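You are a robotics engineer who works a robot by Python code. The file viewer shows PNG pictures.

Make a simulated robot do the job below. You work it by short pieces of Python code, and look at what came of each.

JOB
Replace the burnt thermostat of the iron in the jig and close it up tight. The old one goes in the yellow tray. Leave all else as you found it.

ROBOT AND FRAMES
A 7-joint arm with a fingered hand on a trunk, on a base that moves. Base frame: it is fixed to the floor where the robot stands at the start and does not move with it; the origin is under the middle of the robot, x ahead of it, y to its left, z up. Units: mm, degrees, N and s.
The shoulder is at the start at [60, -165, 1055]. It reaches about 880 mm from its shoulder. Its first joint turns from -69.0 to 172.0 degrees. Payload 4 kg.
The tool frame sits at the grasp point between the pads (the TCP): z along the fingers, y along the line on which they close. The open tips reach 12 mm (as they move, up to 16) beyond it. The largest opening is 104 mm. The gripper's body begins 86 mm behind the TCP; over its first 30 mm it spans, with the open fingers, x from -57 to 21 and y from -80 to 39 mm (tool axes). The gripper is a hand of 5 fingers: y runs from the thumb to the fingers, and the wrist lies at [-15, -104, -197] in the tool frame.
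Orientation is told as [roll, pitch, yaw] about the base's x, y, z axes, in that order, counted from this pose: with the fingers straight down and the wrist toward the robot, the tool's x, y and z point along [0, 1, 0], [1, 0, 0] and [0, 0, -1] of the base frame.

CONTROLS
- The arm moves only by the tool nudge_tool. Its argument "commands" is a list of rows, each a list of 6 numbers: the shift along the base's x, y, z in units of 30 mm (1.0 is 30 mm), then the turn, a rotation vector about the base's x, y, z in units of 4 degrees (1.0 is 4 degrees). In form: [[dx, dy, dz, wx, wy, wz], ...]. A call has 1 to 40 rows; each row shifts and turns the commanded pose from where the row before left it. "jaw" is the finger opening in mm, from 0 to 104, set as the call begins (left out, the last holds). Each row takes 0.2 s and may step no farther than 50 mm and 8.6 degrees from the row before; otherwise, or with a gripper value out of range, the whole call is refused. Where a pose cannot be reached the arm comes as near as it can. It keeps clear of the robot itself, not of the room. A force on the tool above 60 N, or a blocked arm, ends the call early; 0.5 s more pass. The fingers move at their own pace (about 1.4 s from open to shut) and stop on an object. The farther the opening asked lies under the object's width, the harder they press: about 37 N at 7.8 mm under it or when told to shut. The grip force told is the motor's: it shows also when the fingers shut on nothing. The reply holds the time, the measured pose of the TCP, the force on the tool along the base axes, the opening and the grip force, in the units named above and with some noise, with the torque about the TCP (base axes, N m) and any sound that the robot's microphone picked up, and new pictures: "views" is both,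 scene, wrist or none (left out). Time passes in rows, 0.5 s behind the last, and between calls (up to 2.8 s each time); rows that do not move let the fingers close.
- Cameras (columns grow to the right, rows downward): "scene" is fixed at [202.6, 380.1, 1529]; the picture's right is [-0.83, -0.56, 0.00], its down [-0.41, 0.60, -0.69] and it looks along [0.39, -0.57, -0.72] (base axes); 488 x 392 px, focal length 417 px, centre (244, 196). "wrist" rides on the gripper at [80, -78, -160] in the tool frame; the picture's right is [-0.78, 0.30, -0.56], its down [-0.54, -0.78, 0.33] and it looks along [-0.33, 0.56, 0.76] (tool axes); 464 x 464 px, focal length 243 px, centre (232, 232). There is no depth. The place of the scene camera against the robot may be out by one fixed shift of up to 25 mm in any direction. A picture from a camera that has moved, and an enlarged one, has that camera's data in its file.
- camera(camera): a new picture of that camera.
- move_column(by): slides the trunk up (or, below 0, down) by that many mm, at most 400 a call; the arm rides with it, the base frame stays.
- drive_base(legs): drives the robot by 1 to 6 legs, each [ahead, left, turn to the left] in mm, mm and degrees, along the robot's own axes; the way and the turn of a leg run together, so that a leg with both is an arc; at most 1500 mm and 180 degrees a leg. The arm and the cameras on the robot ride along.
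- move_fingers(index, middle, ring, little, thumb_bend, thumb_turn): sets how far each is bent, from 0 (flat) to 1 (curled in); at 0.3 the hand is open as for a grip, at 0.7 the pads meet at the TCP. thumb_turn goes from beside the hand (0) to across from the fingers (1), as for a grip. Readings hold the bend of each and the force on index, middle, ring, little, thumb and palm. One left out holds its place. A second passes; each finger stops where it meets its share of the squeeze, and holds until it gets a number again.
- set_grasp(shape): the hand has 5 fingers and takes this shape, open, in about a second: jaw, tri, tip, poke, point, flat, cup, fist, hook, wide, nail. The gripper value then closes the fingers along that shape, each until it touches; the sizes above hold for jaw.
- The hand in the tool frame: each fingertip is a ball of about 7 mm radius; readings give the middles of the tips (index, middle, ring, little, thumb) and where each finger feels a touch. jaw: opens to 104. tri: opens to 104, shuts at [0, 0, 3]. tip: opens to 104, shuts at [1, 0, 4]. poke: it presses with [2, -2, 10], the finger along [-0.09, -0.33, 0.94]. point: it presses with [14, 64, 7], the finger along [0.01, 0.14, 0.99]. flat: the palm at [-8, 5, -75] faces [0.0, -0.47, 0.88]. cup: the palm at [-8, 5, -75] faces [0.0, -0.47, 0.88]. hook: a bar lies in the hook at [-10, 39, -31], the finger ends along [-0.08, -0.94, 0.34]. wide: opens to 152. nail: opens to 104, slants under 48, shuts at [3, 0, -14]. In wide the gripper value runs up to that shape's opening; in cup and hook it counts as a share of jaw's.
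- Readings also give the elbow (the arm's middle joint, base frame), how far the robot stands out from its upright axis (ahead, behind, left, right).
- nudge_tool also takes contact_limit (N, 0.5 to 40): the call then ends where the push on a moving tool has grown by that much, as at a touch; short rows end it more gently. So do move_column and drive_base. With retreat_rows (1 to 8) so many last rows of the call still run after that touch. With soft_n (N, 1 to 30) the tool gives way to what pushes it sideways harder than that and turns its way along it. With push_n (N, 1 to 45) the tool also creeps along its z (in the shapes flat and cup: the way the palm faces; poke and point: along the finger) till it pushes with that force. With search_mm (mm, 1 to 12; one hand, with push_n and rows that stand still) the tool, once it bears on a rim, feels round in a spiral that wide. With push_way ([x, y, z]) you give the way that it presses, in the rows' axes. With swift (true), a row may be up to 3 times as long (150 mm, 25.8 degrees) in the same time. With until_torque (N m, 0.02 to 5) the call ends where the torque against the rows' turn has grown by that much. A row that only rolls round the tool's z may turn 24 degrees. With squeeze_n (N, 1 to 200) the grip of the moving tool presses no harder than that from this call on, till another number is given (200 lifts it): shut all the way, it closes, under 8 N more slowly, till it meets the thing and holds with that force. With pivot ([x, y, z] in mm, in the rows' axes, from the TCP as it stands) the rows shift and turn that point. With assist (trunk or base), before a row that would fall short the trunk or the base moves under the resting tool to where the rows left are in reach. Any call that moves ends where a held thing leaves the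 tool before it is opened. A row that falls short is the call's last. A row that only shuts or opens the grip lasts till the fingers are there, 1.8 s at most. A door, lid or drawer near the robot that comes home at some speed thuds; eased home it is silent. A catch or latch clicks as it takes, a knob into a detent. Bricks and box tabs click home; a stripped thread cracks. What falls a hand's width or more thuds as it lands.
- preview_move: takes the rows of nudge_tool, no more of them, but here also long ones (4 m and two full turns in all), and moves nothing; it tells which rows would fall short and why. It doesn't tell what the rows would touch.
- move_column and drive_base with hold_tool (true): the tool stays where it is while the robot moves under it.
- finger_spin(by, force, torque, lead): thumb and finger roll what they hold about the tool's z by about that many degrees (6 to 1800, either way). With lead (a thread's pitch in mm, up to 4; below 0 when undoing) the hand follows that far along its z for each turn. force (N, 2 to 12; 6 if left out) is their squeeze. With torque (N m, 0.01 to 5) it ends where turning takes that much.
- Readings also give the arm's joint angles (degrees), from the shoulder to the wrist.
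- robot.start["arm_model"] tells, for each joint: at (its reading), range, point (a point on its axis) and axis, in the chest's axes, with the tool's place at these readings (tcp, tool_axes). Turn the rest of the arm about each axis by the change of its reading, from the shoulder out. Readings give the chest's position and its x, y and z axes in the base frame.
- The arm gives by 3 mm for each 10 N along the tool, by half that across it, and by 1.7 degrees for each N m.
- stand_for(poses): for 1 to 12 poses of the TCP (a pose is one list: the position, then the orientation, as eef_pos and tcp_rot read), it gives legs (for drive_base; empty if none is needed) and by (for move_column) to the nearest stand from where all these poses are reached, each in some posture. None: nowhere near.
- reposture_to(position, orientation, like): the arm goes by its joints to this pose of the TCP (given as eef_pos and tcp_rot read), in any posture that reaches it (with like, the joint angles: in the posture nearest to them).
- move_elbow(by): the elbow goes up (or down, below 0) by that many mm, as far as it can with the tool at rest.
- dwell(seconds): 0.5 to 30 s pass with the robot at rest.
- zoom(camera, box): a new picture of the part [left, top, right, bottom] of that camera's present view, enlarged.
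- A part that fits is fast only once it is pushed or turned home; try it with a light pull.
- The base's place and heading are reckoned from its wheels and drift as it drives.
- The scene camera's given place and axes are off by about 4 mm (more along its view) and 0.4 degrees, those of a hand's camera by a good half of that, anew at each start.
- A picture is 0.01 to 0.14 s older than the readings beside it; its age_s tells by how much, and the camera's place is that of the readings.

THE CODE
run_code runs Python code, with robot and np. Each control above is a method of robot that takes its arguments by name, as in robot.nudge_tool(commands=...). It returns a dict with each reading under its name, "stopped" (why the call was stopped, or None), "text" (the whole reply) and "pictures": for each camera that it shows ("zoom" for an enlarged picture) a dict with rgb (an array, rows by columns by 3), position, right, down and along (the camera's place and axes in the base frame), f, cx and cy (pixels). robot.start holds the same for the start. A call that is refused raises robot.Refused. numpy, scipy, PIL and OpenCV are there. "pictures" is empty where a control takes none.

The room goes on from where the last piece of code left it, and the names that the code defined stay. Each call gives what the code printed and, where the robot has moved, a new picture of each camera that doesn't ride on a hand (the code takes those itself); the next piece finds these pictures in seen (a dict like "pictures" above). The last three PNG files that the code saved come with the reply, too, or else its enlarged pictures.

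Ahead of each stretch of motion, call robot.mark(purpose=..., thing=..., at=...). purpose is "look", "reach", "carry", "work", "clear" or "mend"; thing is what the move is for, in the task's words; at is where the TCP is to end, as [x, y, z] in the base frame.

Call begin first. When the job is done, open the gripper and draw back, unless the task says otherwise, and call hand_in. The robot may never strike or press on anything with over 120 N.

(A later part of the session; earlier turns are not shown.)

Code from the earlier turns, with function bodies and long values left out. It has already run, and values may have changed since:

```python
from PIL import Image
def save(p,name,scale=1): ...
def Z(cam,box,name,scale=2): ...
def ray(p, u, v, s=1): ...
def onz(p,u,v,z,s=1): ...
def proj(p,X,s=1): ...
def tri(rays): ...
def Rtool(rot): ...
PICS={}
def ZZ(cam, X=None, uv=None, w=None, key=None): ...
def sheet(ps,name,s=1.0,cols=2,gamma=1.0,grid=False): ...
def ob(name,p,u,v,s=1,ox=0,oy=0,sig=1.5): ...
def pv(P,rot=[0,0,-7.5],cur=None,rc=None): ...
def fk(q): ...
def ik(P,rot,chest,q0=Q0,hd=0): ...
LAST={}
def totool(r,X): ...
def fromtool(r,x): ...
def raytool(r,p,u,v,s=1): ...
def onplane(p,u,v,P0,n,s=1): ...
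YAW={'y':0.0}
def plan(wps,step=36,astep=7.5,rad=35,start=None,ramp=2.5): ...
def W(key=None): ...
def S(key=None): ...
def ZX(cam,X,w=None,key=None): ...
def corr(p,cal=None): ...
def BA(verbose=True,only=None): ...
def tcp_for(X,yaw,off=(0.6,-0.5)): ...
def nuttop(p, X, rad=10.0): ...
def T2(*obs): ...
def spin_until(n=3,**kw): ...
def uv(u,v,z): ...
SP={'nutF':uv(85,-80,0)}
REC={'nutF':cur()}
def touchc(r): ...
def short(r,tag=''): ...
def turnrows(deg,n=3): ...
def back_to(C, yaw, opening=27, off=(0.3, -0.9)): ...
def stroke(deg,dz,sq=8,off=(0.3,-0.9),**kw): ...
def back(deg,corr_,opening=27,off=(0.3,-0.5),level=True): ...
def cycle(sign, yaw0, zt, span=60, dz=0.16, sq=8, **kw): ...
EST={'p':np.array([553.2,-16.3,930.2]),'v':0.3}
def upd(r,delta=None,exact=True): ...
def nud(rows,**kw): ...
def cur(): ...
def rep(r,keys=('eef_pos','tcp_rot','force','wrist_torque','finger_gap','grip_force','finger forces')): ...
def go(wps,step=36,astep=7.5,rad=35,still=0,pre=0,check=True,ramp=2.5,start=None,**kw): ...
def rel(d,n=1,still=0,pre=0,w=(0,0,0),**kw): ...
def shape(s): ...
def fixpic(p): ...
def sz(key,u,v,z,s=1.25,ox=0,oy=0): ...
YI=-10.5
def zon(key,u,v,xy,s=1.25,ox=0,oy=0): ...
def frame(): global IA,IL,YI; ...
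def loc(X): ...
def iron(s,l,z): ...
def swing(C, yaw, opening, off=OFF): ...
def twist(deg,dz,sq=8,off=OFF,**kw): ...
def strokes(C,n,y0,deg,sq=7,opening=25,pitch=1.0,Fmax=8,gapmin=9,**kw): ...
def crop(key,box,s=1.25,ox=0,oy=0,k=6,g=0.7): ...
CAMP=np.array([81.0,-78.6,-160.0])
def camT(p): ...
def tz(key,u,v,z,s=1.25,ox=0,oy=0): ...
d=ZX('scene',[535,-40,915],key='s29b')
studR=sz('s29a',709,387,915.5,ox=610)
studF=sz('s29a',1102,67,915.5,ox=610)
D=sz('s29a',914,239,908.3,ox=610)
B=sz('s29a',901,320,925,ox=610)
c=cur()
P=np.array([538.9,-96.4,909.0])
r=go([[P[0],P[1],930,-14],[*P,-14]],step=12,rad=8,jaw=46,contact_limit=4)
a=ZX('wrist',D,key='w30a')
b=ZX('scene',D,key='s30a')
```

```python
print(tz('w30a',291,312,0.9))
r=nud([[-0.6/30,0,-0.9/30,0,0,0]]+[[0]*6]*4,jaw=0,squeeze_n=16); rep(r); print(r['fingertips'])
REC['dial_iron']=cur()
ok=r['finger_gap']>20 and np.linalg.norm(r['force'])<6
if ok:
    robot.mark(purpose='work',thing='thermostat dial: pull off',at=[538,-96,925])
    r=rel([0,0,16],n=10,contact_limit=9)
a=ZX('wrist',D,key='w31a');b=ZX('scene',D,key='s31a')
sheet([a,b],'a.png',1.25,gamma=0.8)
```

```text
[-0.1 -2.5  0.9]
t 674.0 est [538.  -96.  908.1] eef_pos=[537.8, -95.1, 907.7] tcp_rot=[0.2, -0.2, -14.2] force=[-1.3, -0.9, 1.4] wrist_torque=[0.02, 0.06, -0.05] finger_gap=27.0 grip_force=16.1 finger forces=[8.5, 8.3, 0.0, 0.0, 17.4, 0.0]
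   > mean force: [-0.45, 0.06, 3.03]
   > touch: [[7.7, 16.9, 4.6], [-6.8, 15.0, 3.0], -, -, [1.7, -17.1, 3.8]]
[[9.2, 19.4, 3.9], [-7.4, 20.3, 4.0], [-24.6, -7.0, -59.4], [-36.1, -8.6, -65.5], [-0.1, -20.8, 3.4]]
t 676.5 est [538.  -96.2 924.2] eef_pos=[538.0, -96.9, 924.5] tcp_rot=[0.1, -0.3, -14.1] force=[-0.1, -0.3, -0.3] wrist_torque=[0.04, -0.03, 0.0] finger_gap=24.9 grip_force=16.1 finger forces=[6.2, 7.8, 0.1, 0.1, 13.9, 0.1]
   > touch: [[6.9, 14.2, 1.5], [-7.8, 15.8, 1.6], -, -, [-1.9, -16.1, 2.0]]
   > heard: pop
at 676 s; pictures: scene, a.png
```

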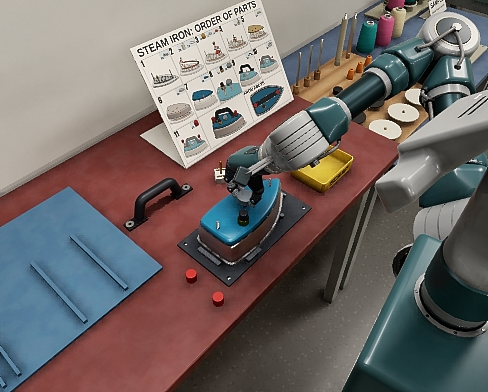

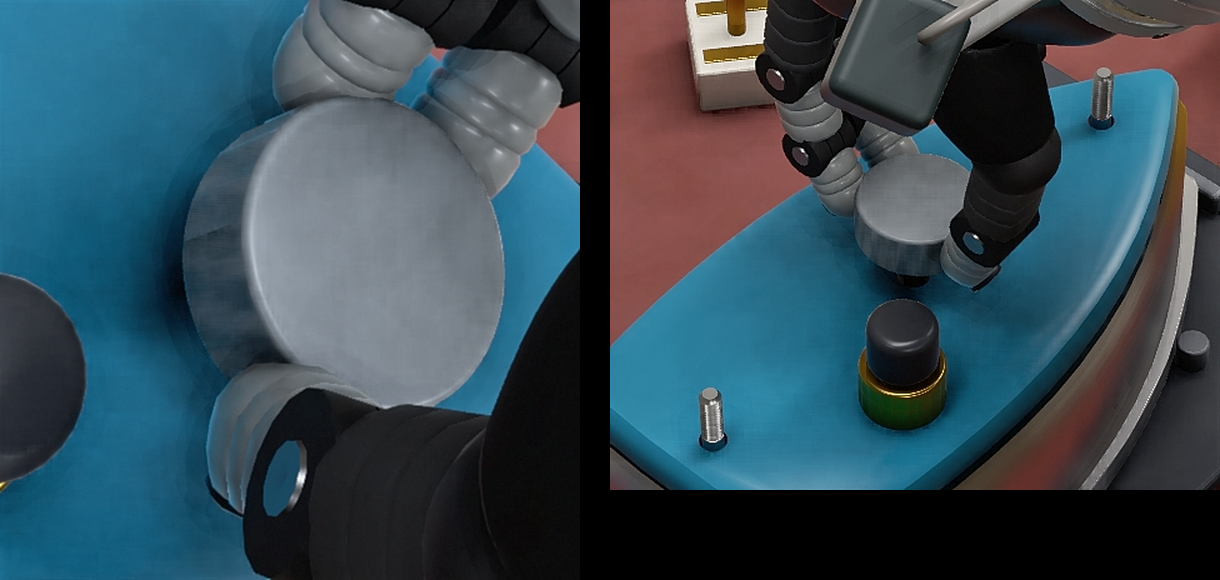

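```python
SP['dial']=uv(76,116,0); P=SP['dial']; print(P)
robot.mark(purpose='carry',thing='thermostat dial',at=[float(P[0]),float(P[1]),832])
c=cur()
r=go([[c[0],c[1],950,c[5]],[640,10,945,c[5]],[P[0],P[1],890,c[5]],[P[0],P[1],841,c[5]]],rad=[15,40,25],step=32)
r=rel([0,0,-14],n=7,contact_limit=2.0)
a=ZX('wrist',cur()[:3],key='w32a');b=ZX('scene',cur()[:3],key='s32a');c=ZX('scene',[535,-80,905],key='s32b')
sheet([a,b],'a.png',1.25,gamma=0.8);sheet([c],'b.png',2.5,gamma=0.8)
```

```text
[676.6  41.    0. ]
t 678.9 est [676.9  41.3 840. ] eef_pos=[677.2, 41.7, 838.4] tcp_rot=[0.0, 0.0, -14.1] force=[0.2, -1.8, 0.1] wrist_torque=[-0.01, 0.04, -0.01] finger_gap=25.4 grip_force=15.7 finger forces=[6.4, 8.2, 0.1, 0.0, 14.0, 0.0]
   > touch: [[6.2, 15.5, 2.2], [-8.1, 16.3, 3.4], -, -, [-1.7, -16.1, 1.4]]
t 680.7 est [677.1  42.5 832.3] eef_pos=[677.1, 42.5, 832.3] tcp_rot=[0.1, 0.0, -14.3] force=[0.3, -0.6, 0.0] wrist_torque=[-0.02, -0.01, -0.01] finger_gap=25.4 grip_force=16.4 finger forces=[6.3, 8.3, 0.1, 0.0, 14.1, 0.0]
   > touch: [[6.4, 14.8, 2.1], [-8.2, 16.5, 2.5], -, -, [-2.5, -16.1, 1.2]]
   > stopped in row 6: the force on the tool changed by as much as was asked; the commanded pose now lies on the row's line, as far along as the tool got
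at 681 s; pictures: scene, a.png, b.png
```

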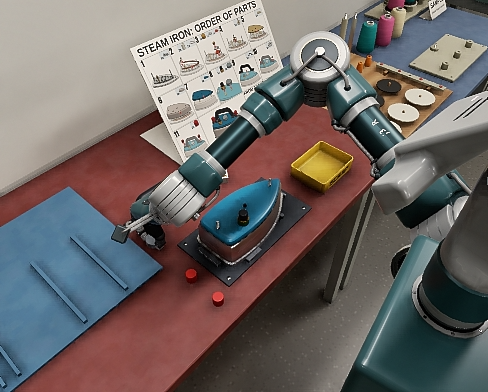

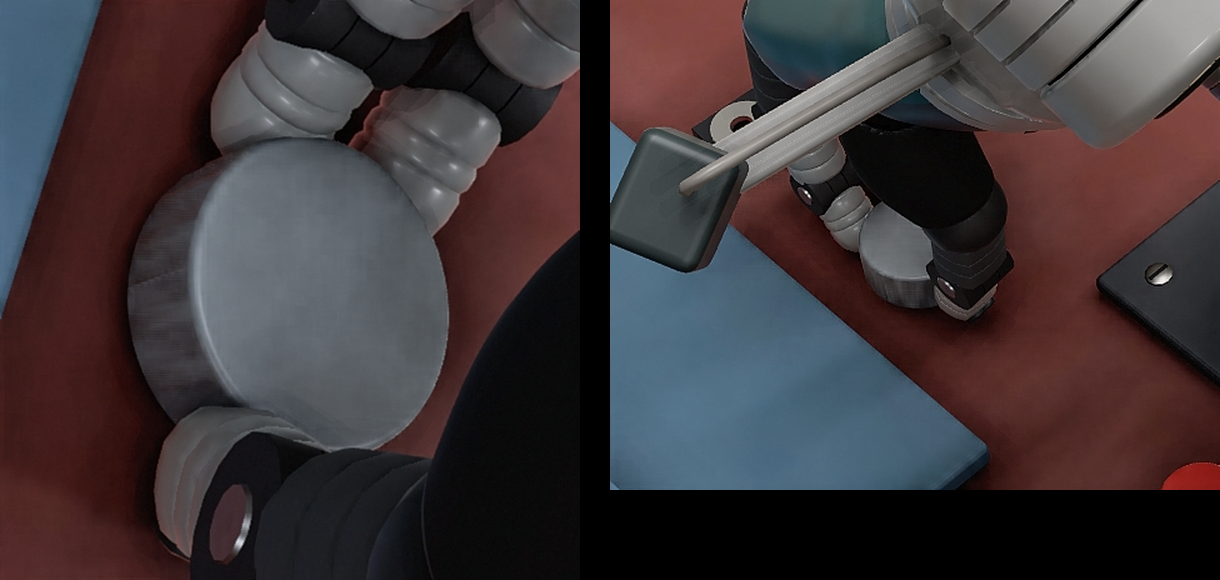

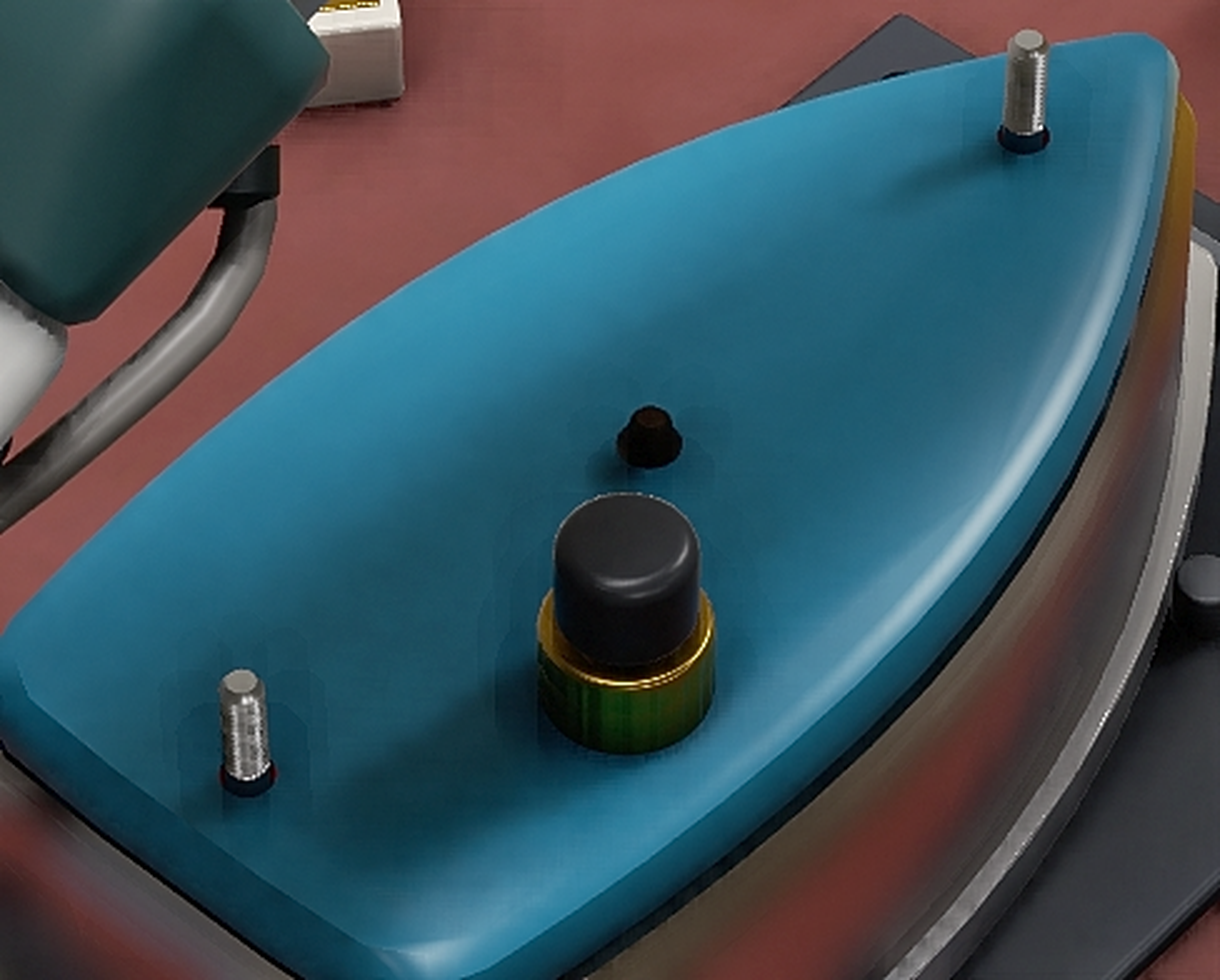

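```python
REC['dial']=cur()
robot.mark(purpose='clear',thing='thermostat dial',at=[677,42,870])
r=rel([0,0,0.8],pre=1,still=1,jaw=42)
studR=sz('s32b',241,683,915.5,2.5); studF=sz('s32b',1028,40,915.5,2.5); frame(); print(studR,studF,YI)
B=sz('s32b',627,546,925,2.5); print(B,loc(B),zon('s32b',650,416,iron(78,0,0),2.5))
CB=np.array([B[0]-0.5,B[1],908.8])
robot.mark(purpose='reach',thing='steam button',at=[float(x) for x in CB])
c=cur(); P=tcp_for(CB,-125,off=(0,-1.0))
r=go([[c[0],c[1],945,-20],[P[0]+10,P[1]+8,965,-115],[P[0],P[1],945,-125],[P[0],P[1],930,-125]],rad=[35,20,6],astep=8.2,jaw=34)
a=ZX('wrist',B,key='w33a');b=ZX('scene',B,key='s33a')
sheet([a,b],'a.png',1.25,gamma=0.8)
```

```text
t 682.6 est [676.8  42.7 832.9] eef_pos=[676.6, 42.8, 832.8] tcp_rot=[0.1, 0.0, -14.3] force=[0.3, 0.2, -0.4] wrist_torque=[0.01, -0.03, -0.02] finger_gap=42.0 grip_force=0.1 finger forces=[0.0, 0.1, 0.0, 0.0, 0.0, 0.1]
[550.1 -18.6 915.5] [ 528.6 -175.2  915.5] -7.800395500491786
[517.6 -58.5 925. ] [ 43.9 -26.7 925. ] [539.3 -96.  902.4]
t 686.6 est [517.2 -60.  930.7] eef_pos=[517.9, -60.7, 931.5] tcp_rot=[0.0, 0.0, -124.8] force=[-0.5, 0.0, -1.1] wrist_torque=[-0.02, 0.02, -0.02] finger_gap=31.9 grip_force=0.1 finger forces=[0.0, 0.1, 0.0, 0.1, 0.0, 0.0]
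at 687 s; pictures: scene, a.png
```

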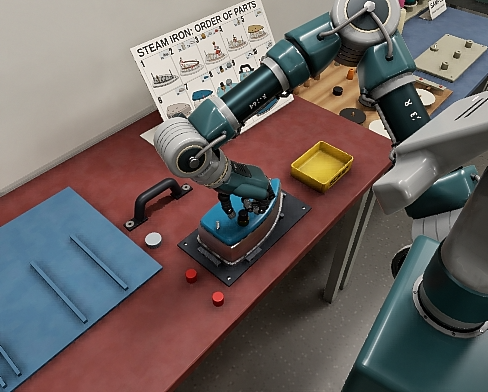

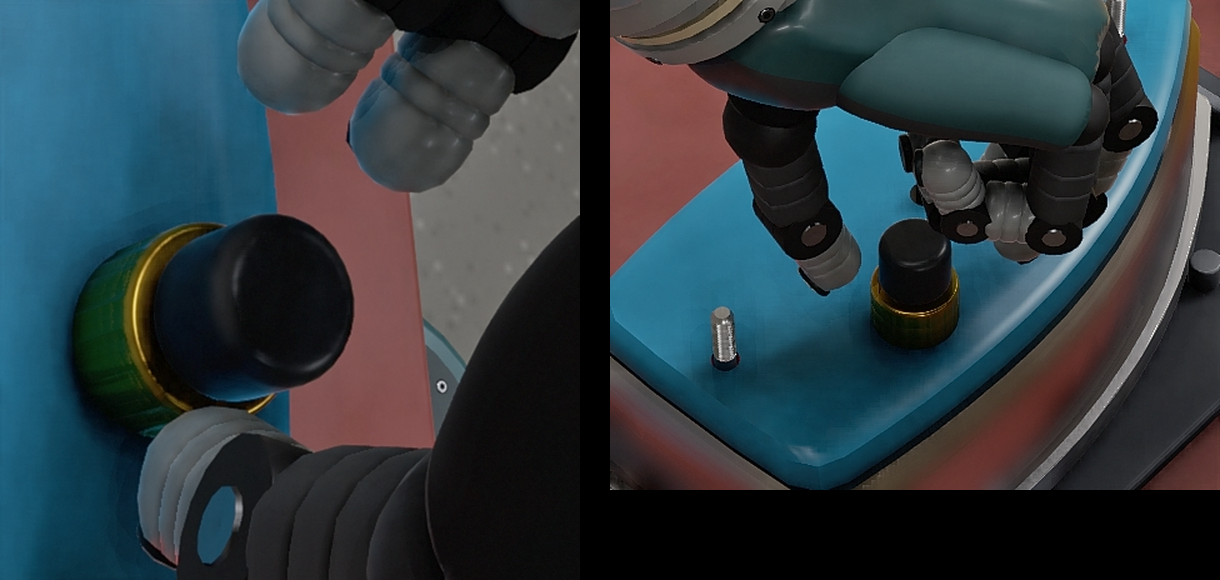

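```python
c=cur(); t=tz('w33a',290,294,c[2]-925); print(t,totool({'tcp_rot':c[3:],'eef_pos':c[:3]},[CB[0],CB[1],925]))
tm=(t+totool({'tcp_rot':c[3:],'eef_pos':c[:3]},[CB[0],CB[1],925]))/2
d=Rtool(c[3:])@np.r_[tm[:2]-[0,-1.2],0]; print(d)
r=go([[c[0]+d[0],c[1]+d[1],920,-125],[c[0]+d[0],c[1]+d[1],908.8,-125]],step=8,rad=4,contact_limit=4)
r=rel([0,0,0],n=4,jaw=0,squeeze_n=16); print(r['fingertips'])
REC['btn_iron']=cur()
ok=r['finger_gap']>10 and np.linalg.norm(r['force'])<6
if ok:
    robot.mark(purpose='work',thing='steam button: light pull',at=[517,-59,925])
    r=rel([0,0,16],n=10,contact_limit=9)
a=ZX('wrist',B,key='w34a');b=ZX('scene',B,key='s34a')
sheet([a,b],'a.png',1.25,gamma=0.8)
```

```text
[-0.9 -2.4  5.7] [-0.9 -1.2  5.7]
[-0.4  1.   0. ]
t 688.0 est [516.5 -59.2 908.2] eef_pos=[516.1, -59.7, 907.1] tcp_rot=[-0.1, 0.1, -125.2] force=[0.2, -0.2, -0.4] wrist_torque=[0.0, -0.01, 0.01] finger_gap=31.9 grip_force=0.1 finger forces=[0.0, 0.1, 0.0, 0.0, 0.0, 0.1]
t 689.9 est [516.3 -59.3 907.8] eef_pos=[515.7, -59.6, 906.8] tcp_rot=[-0.2, 0.0, -125.2] force=[-0.1, -0.5, -0.4] wrist_torque=[-0.02, 0.0, 0.01] finger_gap=15.3 grip_force=11.1 finger forces=[4.6, 6.3, 0.1, 0.0, 9.1, 0.0]
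   > mean force: [-0.22, -0.33, 0.31]
   > touch: [[6.8, 9.0, 4.3], [-4.2, 8.6, 4.4], -, -, [0.1, -11.9, 0.4]]
[[8.6, 12.4, 3.7], [-7.7, 12.3, 4.6], [-25.0, -6.9, -62.1], [-36.4, -7.5, -66.9], [1.4, -17.1, 2.4]]
t 691.5 est [517.  -59.3 910.9] eef_pos=[517.0, -59.3, 910.9] tcp_rot=[-0.1, 0.2, -125.3] force=[2.4, -0.8, -1.9] wrist_torque=[0.04, -0.03, -0.01] finger_gap=14.2 grip_force=16.2 finger forces=[6.1, 7.3, 0.1, 0.0, 13.5, 0.1]
   > touch: [[7.7, 8.2, 1.8], [-7.1, 8.0, 3.0], -, -, [0.4, -11.8, 2.2]]
   > stopped in row 5: the force on the tool changed by as much as was asked; the commanded pose now lies on the row's line, as far along as the tool got
at 691 s; pictures: scene, a.png
```

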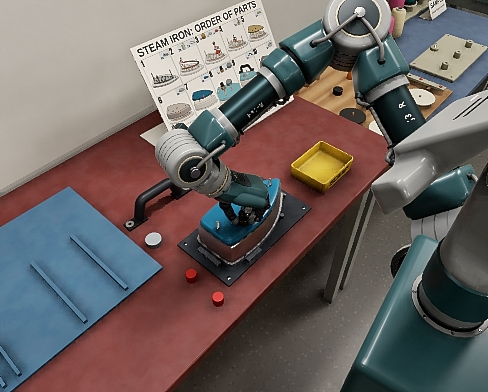

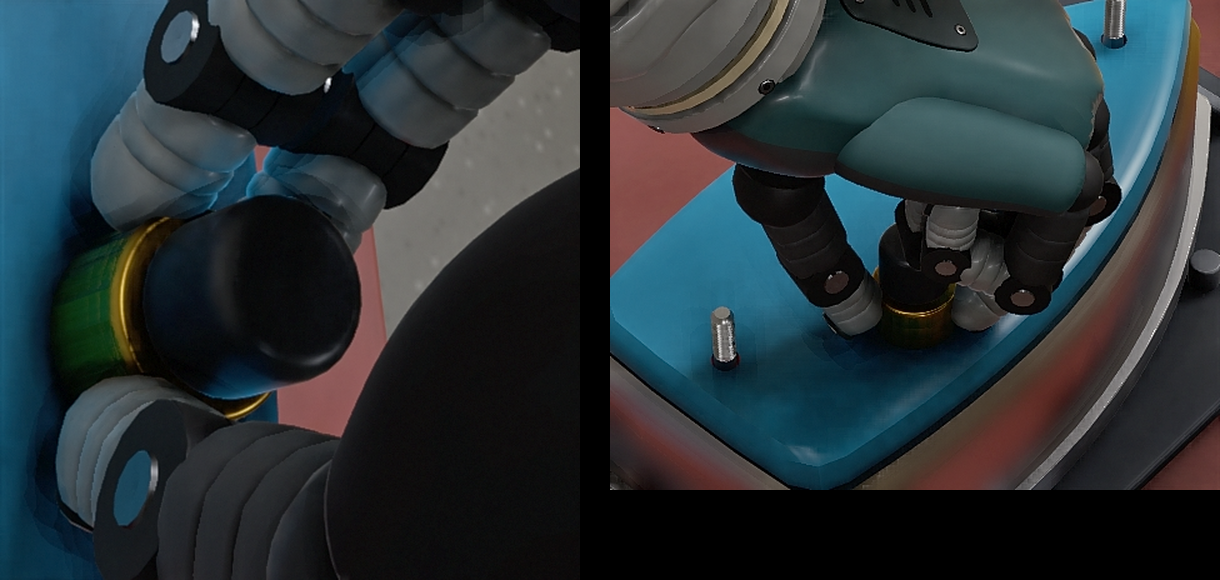

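```python
robot.mark(purpose='work',thing='steam button: unscrew',at=[517,-59,913])
def short(r,tag=''):
    t=r.get('touch'); tt=[x for x in t if x is not None and not isinstance(x,str)] if t else None
    print(tag,r['time'],r['eef_pos'],r['tcp_rot'],'F',r['force'],'T',r['wrist_torque'],'gap',r['finger_gap'],'ff',[r['finger forces'][i] for i in(0,1,4)],'tc',tt,r['stopped'] or '',r.get('heard') or '')
pv_=[float(x) for x in Rtool(cur()[3:])@np.array([0.3,-1.5,0])]
for i in range(5):
    rows=[[0,0,-0.8/30,0,0,0],[0]*6] if i==0 else []
    r=nud(rows+[[0,0,0,0,0,7/4]],pivot=pv_,jaw=0,squeeze_n=24); YAW['y']+=7; short(r)
    if np.linalg.norm(r['force'])>9: break
a=ZX('wrist',B,key='w34a');b=ZX('scene',B,key='s34a')
sheet([a,b],'a.png',1.25,gamma=0.8)
```

```text
692.4 [514.8, -58.5, 909.2] [-0.3, 0.1, -118.4] F [-2.4, 2.4, 0.2] T [-0.05, 0.15, -0.1] gap 10.2 ff [11.9, 19.9, 22.6] tc [[7.1, 7.1, 3.3], [-5.1, 6.8, 8.5], [2.7, -13.0, 0.2]]  
 693.1 [514.6, -58.9, 909.0] [-0.5, -0.1, -111.2] F [-2.8, 2.9, -0.9] T [-0.05, 0.14, -0.16] gap 9.8 ff [12.1, 21.2, 23.4] tc [[7.1, 7.7, 3.4], [-4.5, 6.9, 9.2], [2.4, -12.9, 2.3]]  
 694.0 [518.0, -60.7, 909.9] [-0.5, -0.2, -104.0] F [0.8, 0.9, -0.2] T [-0.16, 0.07, -0.05] gap 9.7 ff [12.8, 18.7, 24.0] tc [[7.5, 6.8, 2.9], [-4.8, 8.0, 7.1], [-1.1, -12.0, 0.9]]  
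 694.7 [518.5, -59.8, 908.5] [0.2, 0.1, -97.1] F [5.9, 2.1, -1.9] T [-0.04, -0.07, 0.01] gap 11.0 ff [11.6, 8.7, 22.0] tc [[5.3, 6.6, 3.2], [-9.5, 6.5, 2.0], [-1.6, -12.0, 0.8]]  
 695.3 [518.0, -59.6, 908.6] [-0.2, -0.1, -90.1] F [3.8, 3.7, -2.5] T [-0.03, -0.01, -0.02] gap 10.7 ff [10.4, 8.9, 22.3] tc [[5.9, 6.7, 2.3], [-10.0, 5.7, 1.6], [-0.5, -11.8, 1.2]]
at 695 s; pictures: scene, a.png
```

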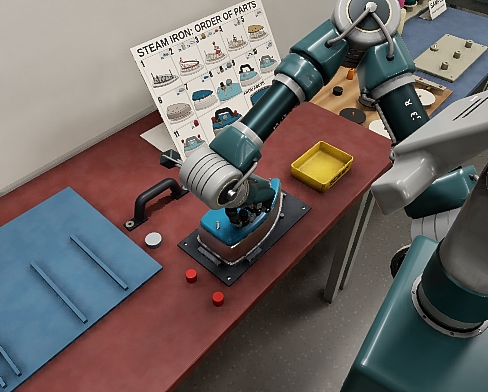

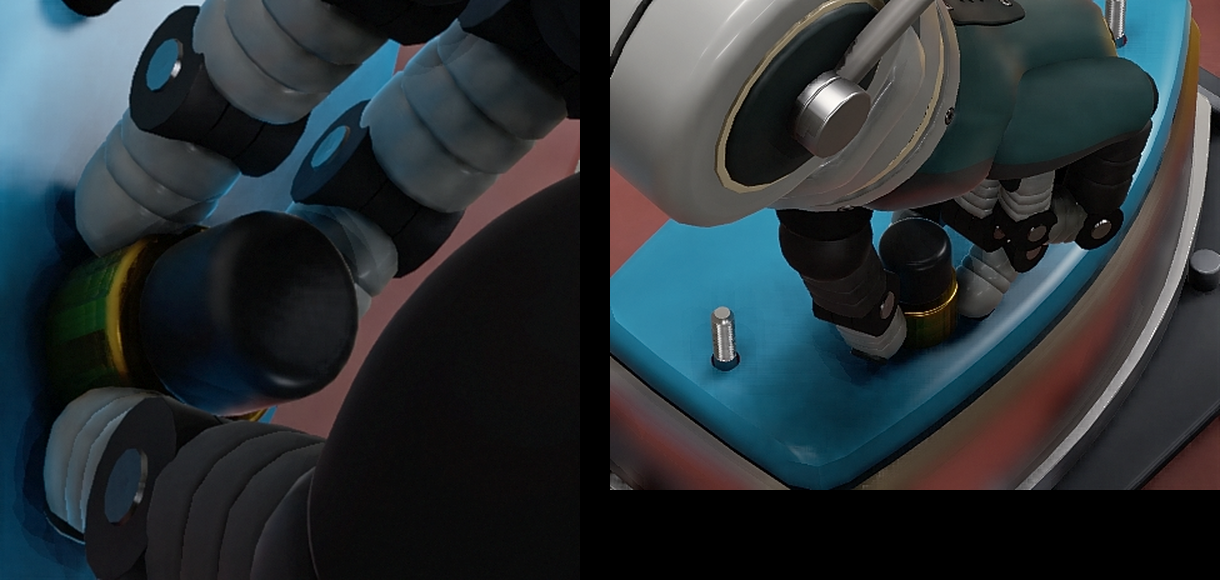

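```python
def strokes2(C,n,y0,deg,sq=8,opening=29,pitch=1.0,Fmax=9,gapmin=9,off=(0.2,-1.3),first=np.zeros(3),verbose=True,**kw):
    tot=0; corr_=np.array(first,float)
    for i in range(n):
        c=cur(); dy=y0-c[5]; m=max(2,int(np.ceil(abs(dy)/8.4))); R=Rtool(c[3:]); pv_=R@np.array([off[0],off[1],0])
        w=np.degrees(np.cross(R[:,2],[0,0,-1.]))*0.5
        rb=nud([[0]*6]*2+[np.r_[corr_/30/m,(w+[0,0,dy])/4/m]]*m,jaw=opening,pivot=[float(x) for x in pv_]); YAW['y']=y0; c=cur()
        e=C-(np.array(rb['eef_pos'])+Rtool(c[3:])@np.array([off[0],off[1],0])); corr_=np.clip(0.35*e,-1,1)
        r=twist(deg,deg/360*pitch,sq=sq,off=off,**kw); tot+=deg; C[2]+=deg/360*pitch
        F=np.array(r['force']); C[:2]+=np.clip(0.05*F[:2],-0.3,0.3)
        if verbose: print('e',e,'|',r['time'],r['eef_pos'],'F',r['force'],'Tz',r['wrist_torque'][2],'gap',r['finger_gap'],[r['finger forces'][i] for i in(0,1,4)],r['stopped'] or '',r.get('heard') or '')
        if r['stopped'] or np.linalg.norm(F)>Fmax or r['finger_gap']<gapmin or r.get('heard'): break
    return tot
CB=np.array([517.3,-58.5,909.8]); TB=25
TB+=strokes2(CB,4,-165,90,first=[0,0,1.0]); print(TB)
a=ZX('wrist',B,key='w35a');b=ZX('scene',B,key='s35a')
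sheet([a,b],'a.png',1.25,gamma=0.8)
```

```text
e [-0.7  0.6 -1.9] | 703.6 [517.0, -58.5, 911.4] F [0.6, 2.1, -0.1] Tz 0.0 gap 14.8 [2.9, 3.4, 8.1]  
e [-0.5  1.3 -0.1] | 711.4 [518.2, -59.9, 908.5] F [0.3, 0.1, -0.6] Tz -0.04 gap 16.0 [2.2, 3.1, 4.7]  
e [ 0.7  0.2 -0.6] | 719.2 [516.4, -60.5, 909.5] F [-1.3, -1.1, 0.2] Tz -0.03 gap 17.2 [2.3, 3.6, 4.1]  
e [-0.2  0.6  1.1] | 727.0 [517.7, -60.2, 909.0] F [0.7, 1.5, -0.3] Tz -0.02 gap 15.8 [3.6, 3.3, 7.5]  
385
at 727 s; pictures: scene, a.png
```

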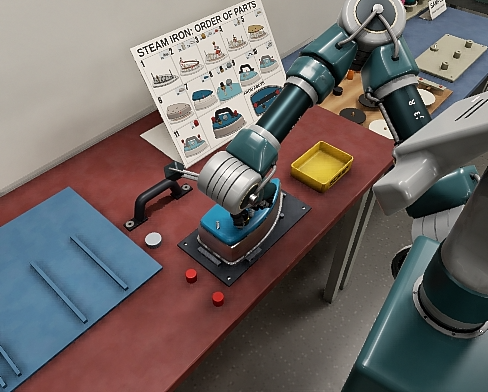

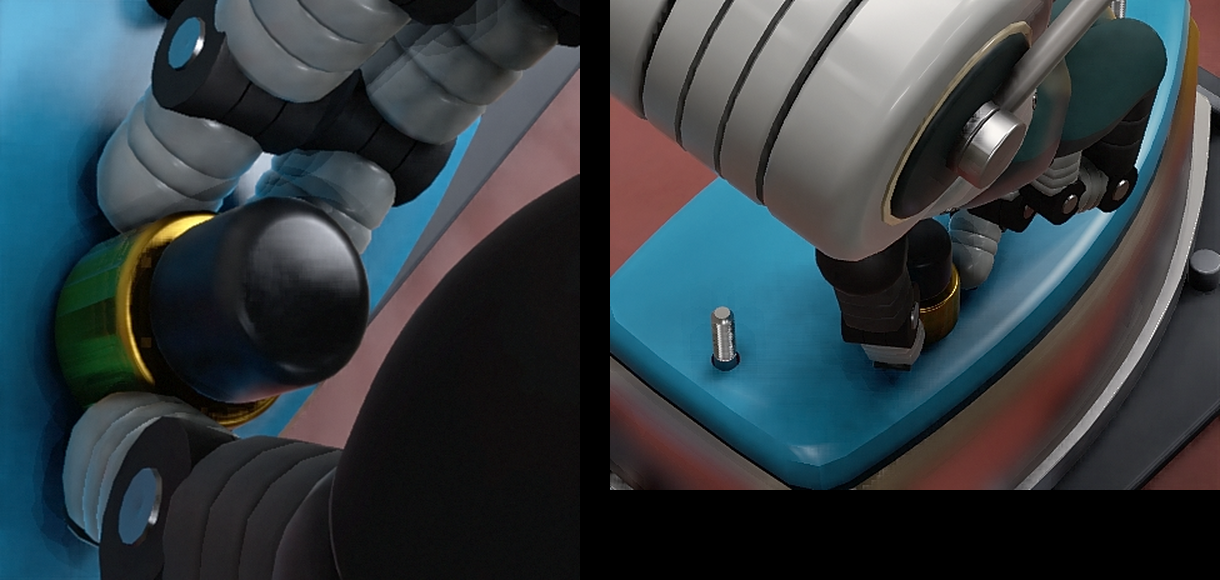

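```python
TB+=strokes2(CB,6,-195,120); print(TB)
a=ZX('wrist',B,key='w36a');b=ZX('scene',B,key='s36a')
sheet([a,b],'a.png',1.25,gamma=0.8)
ims=[crop(k,[860,200,990,360],ox=610,k=3.8) for k in('s33a','s35a','s36a')]
o=Image.new('RGB',(sum(i.width for i in ims),ims[0].height));x=0
for i in ims:o.paste(i,(x,0));x+=i.width
o.save('b.png')
```

```text
e [0.3 0.2 1.7] | 736.3 [518.1, -60.1, 911.1] F [-0.2, 0.4, 1.7] Tz -0.01 gap 12.4 [6.0, 3.2, 8.1]  
e [-0.2 -0.   1.1] | 745.8 [517.5, -59.5, 909.7] F [1.0, 2.9, 0.2] Tz 0.0 gap 14.3 [3.2, 3.8, 8.5]  
e [-0.7  0.   1.7] | 755.1 [517.7, -60.4, 910.3] F [0.5, -2.5, -0.3] Tz -0.02 gap 15.3 [1.9, 4.6, 5.0]  
e [-0.6 -0.3  3.9] | 764.3 [518.1, -59.0, 910.4] F [0.9, -0.3, 1.6] Tz -0.02 gap 15.0 [5.9, 3.5, 6.6]  
e [ 0.4 -1.6  1.3] | 773.6 [517.4, -59.9, 910.8] F [-1.1, 1.4, 0.5] Tz 0.0 gap 16.7 [1.4, 2.9, 4.8]  
e [-1.1 -0.6  1.6] | 782.9 [516.9, -60.2, 910.9] F [-1.0, -1.0, 0.6] Tz 0.03 gap 11.8 [4.9, 5.0, 8.2]  
1105
at 783 s; pictures: scene, a.png, b.png
```

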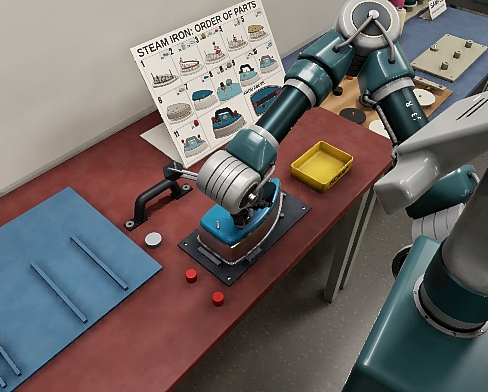

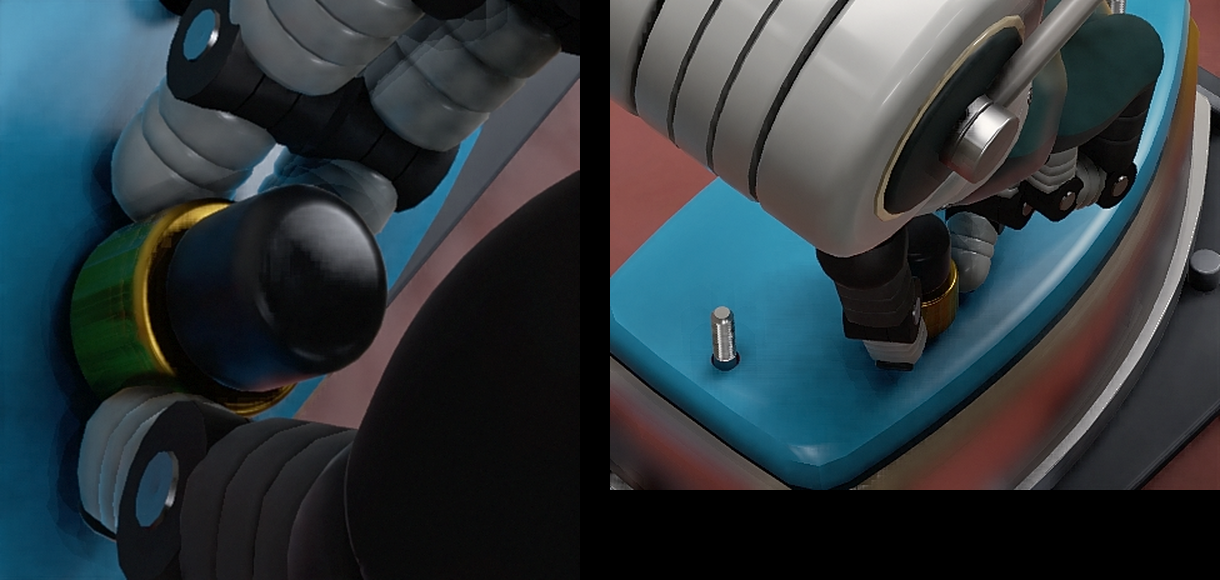

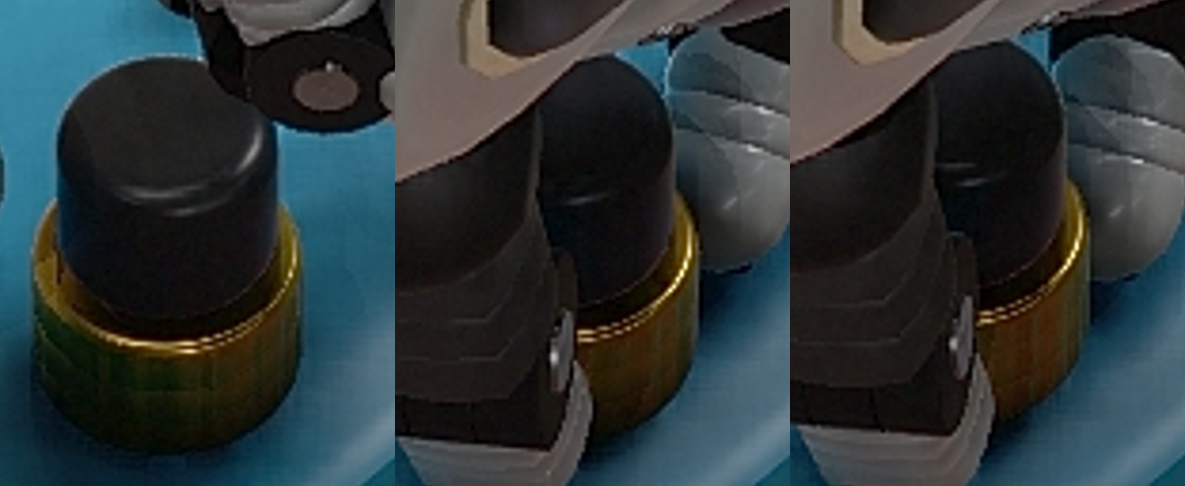

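```python
TB+=strokes2(CB,3,-195,120,pitch=1.2); print(TB)
r=rel([0,0,7],n=4,contact_limit=3)
a=ZX('wrist',B,key='w37a');b=ZX('scene',B,key='s37a')
sheet([a,b],'a.png',1.25,gamma=0.8)
```

```text
e [ 0.6 -0.5  1.4] | 792.4 [517.6, -59.4, 910.5] F [-1.7, 1.6, 1.1] Tz -0.01 gap 12.3 [4.1, 4.4, 9.4]  
e [-1.8  1.2  1.7] | 801.6 [517.7, -59.0, 912.3] F [-2.1, -1.8, 0.3] Tz -0.02 gap 13.8 [2.7, 6.3, 7.3]  
e [-1.5 -0.1  2.4] | 811.0 [518.9, -60.6, 910.3] F [-1.3, 0.8, -0.4] Tz -0.01 gap 15.0 [2.5, 2.9, 6.0]  
1465
t 812.0 est [518.2 -59.7 918.9] eef_pos=[518.8, -59.7, 917.9] tcp_rot=[0.2, 0.3, -75.6] force=[0.1, -0.3, -0.5] wrist_torque=[0.02, 0.02, 0.0] finger_gap=15.0 grip_force=5.7 finger forces=[2.8, 3.1, 0.1, 0.1, 5.2, 0.0]
   > touch: [[7.0, 7.7, 4.5], [-7.1, 6.9, 4.4], -, -, [0.9, -12.4, 3.0]]
at 812 s; pictures: scene, a.png
```

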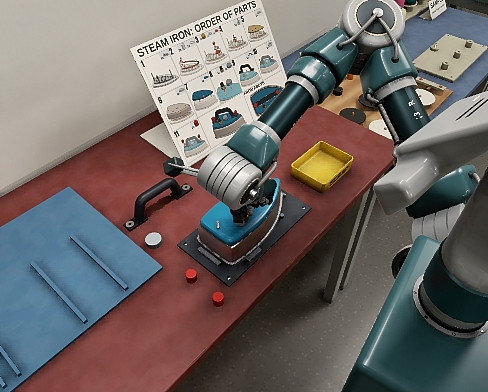

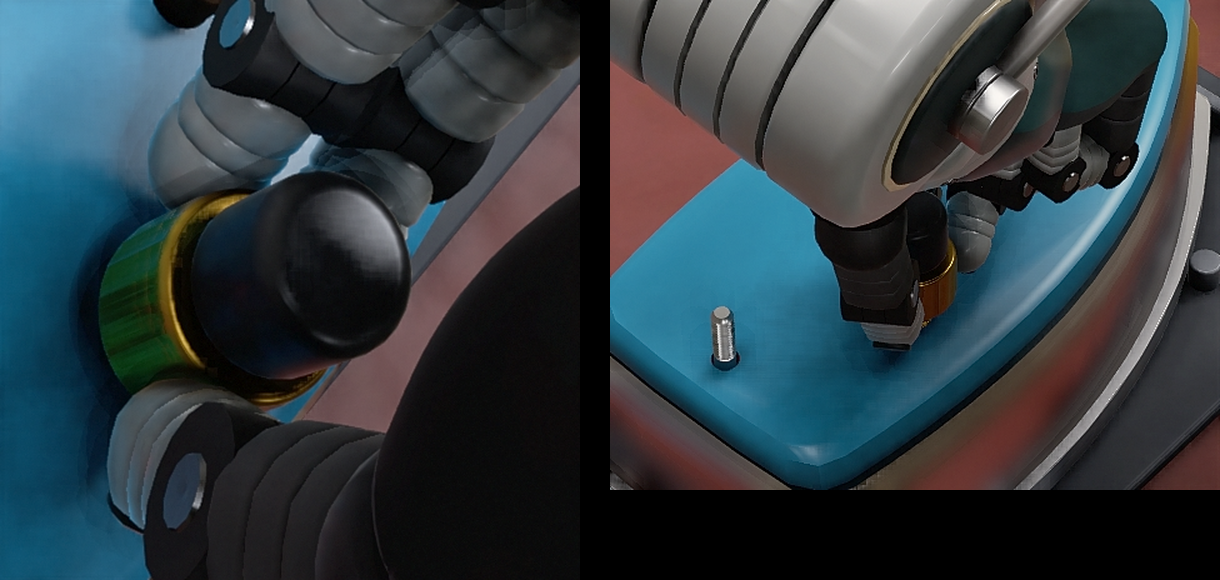

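```python
SP['btn']=uv(78,52,0); P=SP['btn']; print(P)
robot.mark(purpose='carry',thing='steam button',at=[float(P[0]),float(P[1]),831])
c=cur()
r=go([[c[0],c[1],955,*c[3:]],[P[0]-10,P[1]+5,945,-20],[P[0],P[1],890,-10],[P[0],P[1],840,-10]],rad=[18,40,20],step=32,astep=8)
r=rel([0,0,-14],n=7,contact_limit=2.0)
a=ZX('wrist',cur()[:3],key='w38a');b=ZX('scene',cur()[:3],key='s38a');c=ZX('scene',[535,-80,905],key='s38b')
sheet([a,b],'a.png',1.25,gamma=0.8);sheet([c],'b.png',2.5,gamma=0.8)
```

```text
[613.5  51.6   0. ]
t 815.0 est [613.6  51.5 839.3] eef_pos=[613.7, 51.4, 838.2] tcp_rot=[0.1, -0.2, -9.5] force=[-0.6, -0.2, -0.5] wrist_torque=[0.02, -0.05, -0.01] finger_gap=13.8 grip_force=5.5 finger forces=[3.1, 3.0, 0.1, 0.0, 5.5, 0.1]
   > touch: [[8.3, 7.8, 3.8], [-5.5, 6.4, 3.9], -, -, [1.7, -11.7, 2.7]]
t 816.7 est [613.9  52.  832.4] eef_pos=[613.9, 52.0, 832.4] tcp_rot=[0.1, -0.2, -9.5] force=[-0.4, 0.6, 0.3] wrist_torque=[0.01, 0.02, 0.0] finger_gap=15.3 grip_force=6.5 finger forces=[3.6, 3.1, 0.1, 0.1, 6.3, 0.0]
   > touch: [[8.1, 8.5, 3.5], [-5.9, 7.5, 3.6], -, -, [1.4, -11.5, 2.6]]
   > stopped in row 6: the force on the tool changed by as much as was asked; the commanded pose now lies on the row's line, as far along as the tool got
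at 817 s; pictures: scene, a.png, b.png
```

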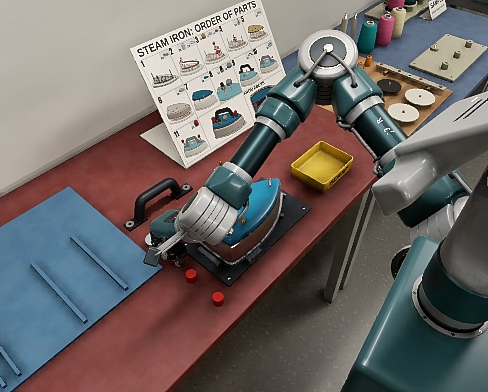

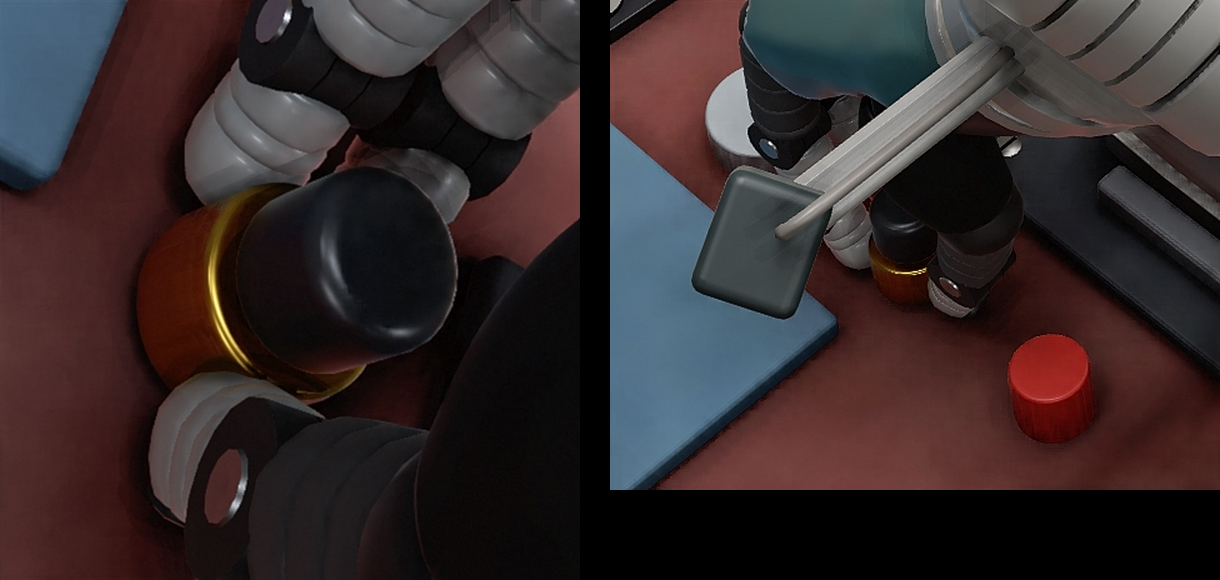

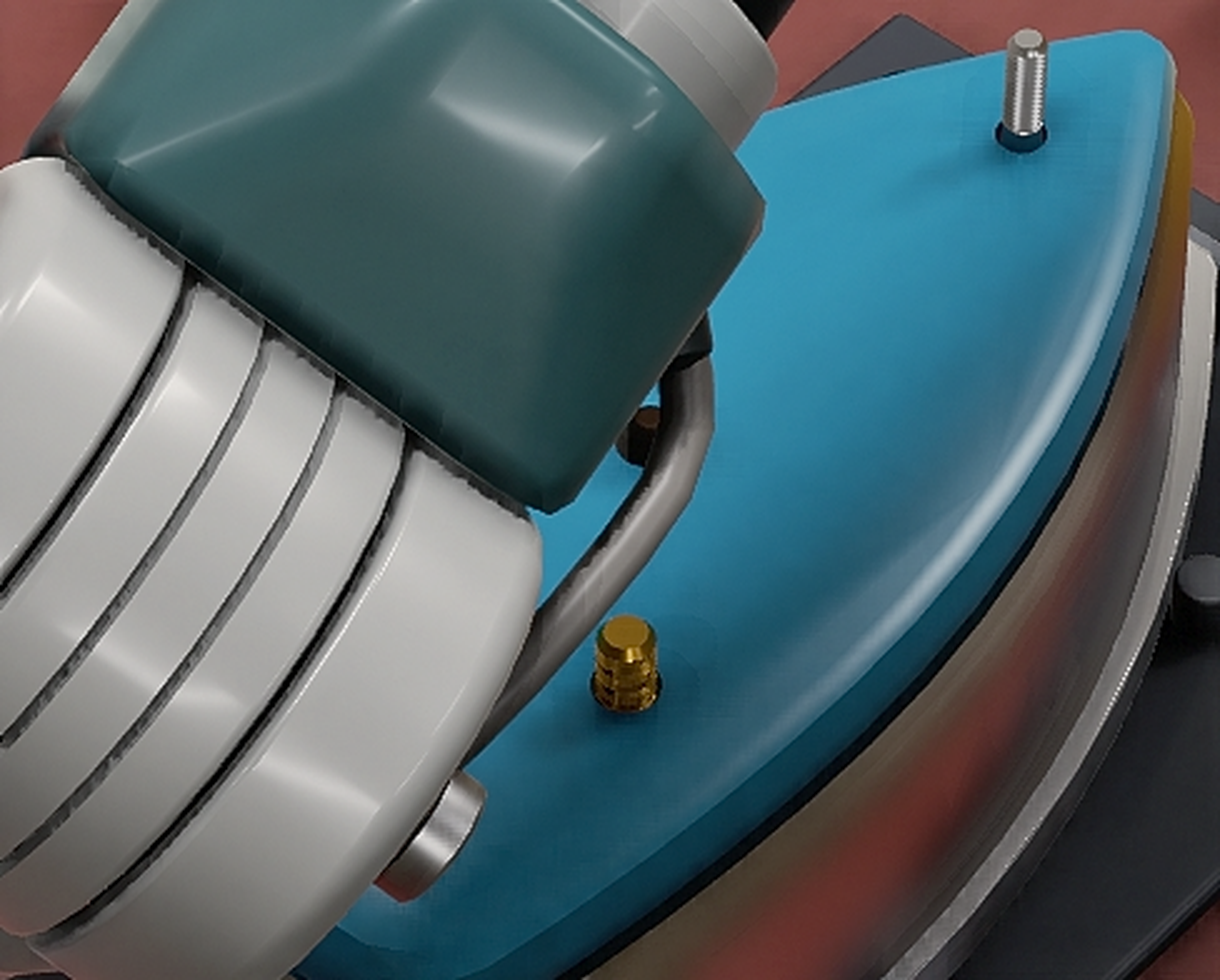

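```python
REC['btn']=cur()
robot.mark(purpose='clear',thing='steam button',at=[614,52,875])
r=rel([0,0,0.6],pre=1,still=1,jaw=36)
SC=74
P=tcp_for(iron(SC,0,893),YI,off=(0,-0.6))
robot.mark(purpose='reach',thing='blue cover',at=[float(x) for x in P])
c=cur()
r=go([[c[0],c[1],955,YI],[P[0],P[1],965,YI],[P[0],P[1],940,YI]],rad=[40,15])
r=shape('wide'); print(r['fingertips'])
r=go([[P[0],P[1],912,YI]],step=12,jaw=112,still=1); print(r['fingertips'])
save(W(),'b.png',2)
a=ZX('wrist',iron(20,-10,900),key='w39a');b=ZX('scene',iron(20,-10,900),key='s39a');c=ZX('wrist',iron(70,47,895),key='w39b');d=ZX('scene',iron(110,0,900),key='s39b')
sheet([a,b,c,d],'a.png',1.25,gamma=0.8)
```

```text
t 818.7 est [613.1  52.6 832.9] eef_pos=[612.4, 53.1, 832.9] tcp_rot=[0.1, -0.2, -9.5] force=[0.1, 0.7, 0.8] wrist_torque=[-0.02, 0.0, -0.01] finger_gap=35.8 grip_force=0.1 finger forces=[0.0, 0.0, 0.1, 0.1, 0.0, 0.1]
t 821.3 est [539.9 -92.7 940.4] eef_pos=[539.1, -93.4, 940.9] tcp_rot=[0.0, 0.2, -7.8] force=[0.2, 0.2, 0.2] wrist_torque=[0.01, 0.03, 0.06] finger_gap=35.8 grip_force=0.0 finger forces=[0.0, 0.1, 0.1, 0.0, 0.1, 0.1]
t 822.2 est [539.7 -93.  940.6] eef_pos=[539.4, -93.5, 940.9] tcp_rot=[0.0, 0.2, -7.8] force=[-0.2, 0.1, 0.2] wrist_torque=[-0.03, -0.01, 0.01] finger_gap=150.2 grip_force=0.0 finger forces=[0.0, 0.0, 0.0, 0.0, 0.0, 0.0]
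[[5.2, 82.0, -14.1], [-10.9, 80.6, -11.7], [-28.6, 73.8, -12.0], [-45.2, 71.4, -31.1], [-0.9, -82.7, -13.1]]
t 823.9 est [540.9 -91.8 911.7] eef_pos=[541.5, -91.4, 911.1] tcp_rot=[-0.3, -0.3, -7.8] force=[0.0, -0.2, -0.8] wrist_torque=[-0.02, -0.04, 0.02] finger_gap=112.7 grip_force=0.2 finger forces=[0.0, 0.0, 0.1, 0.1, 0.0, 0.0]
[[6.0, 62.9, 0.3], [-11.8, 63.3, 2.7], [-26.8, 64.3, -3.6], [-42.7, 61.0, -22.0], [0.4, -63.6, 0.2]]
at 824 s; pictures: scene, b.png, a.png
```

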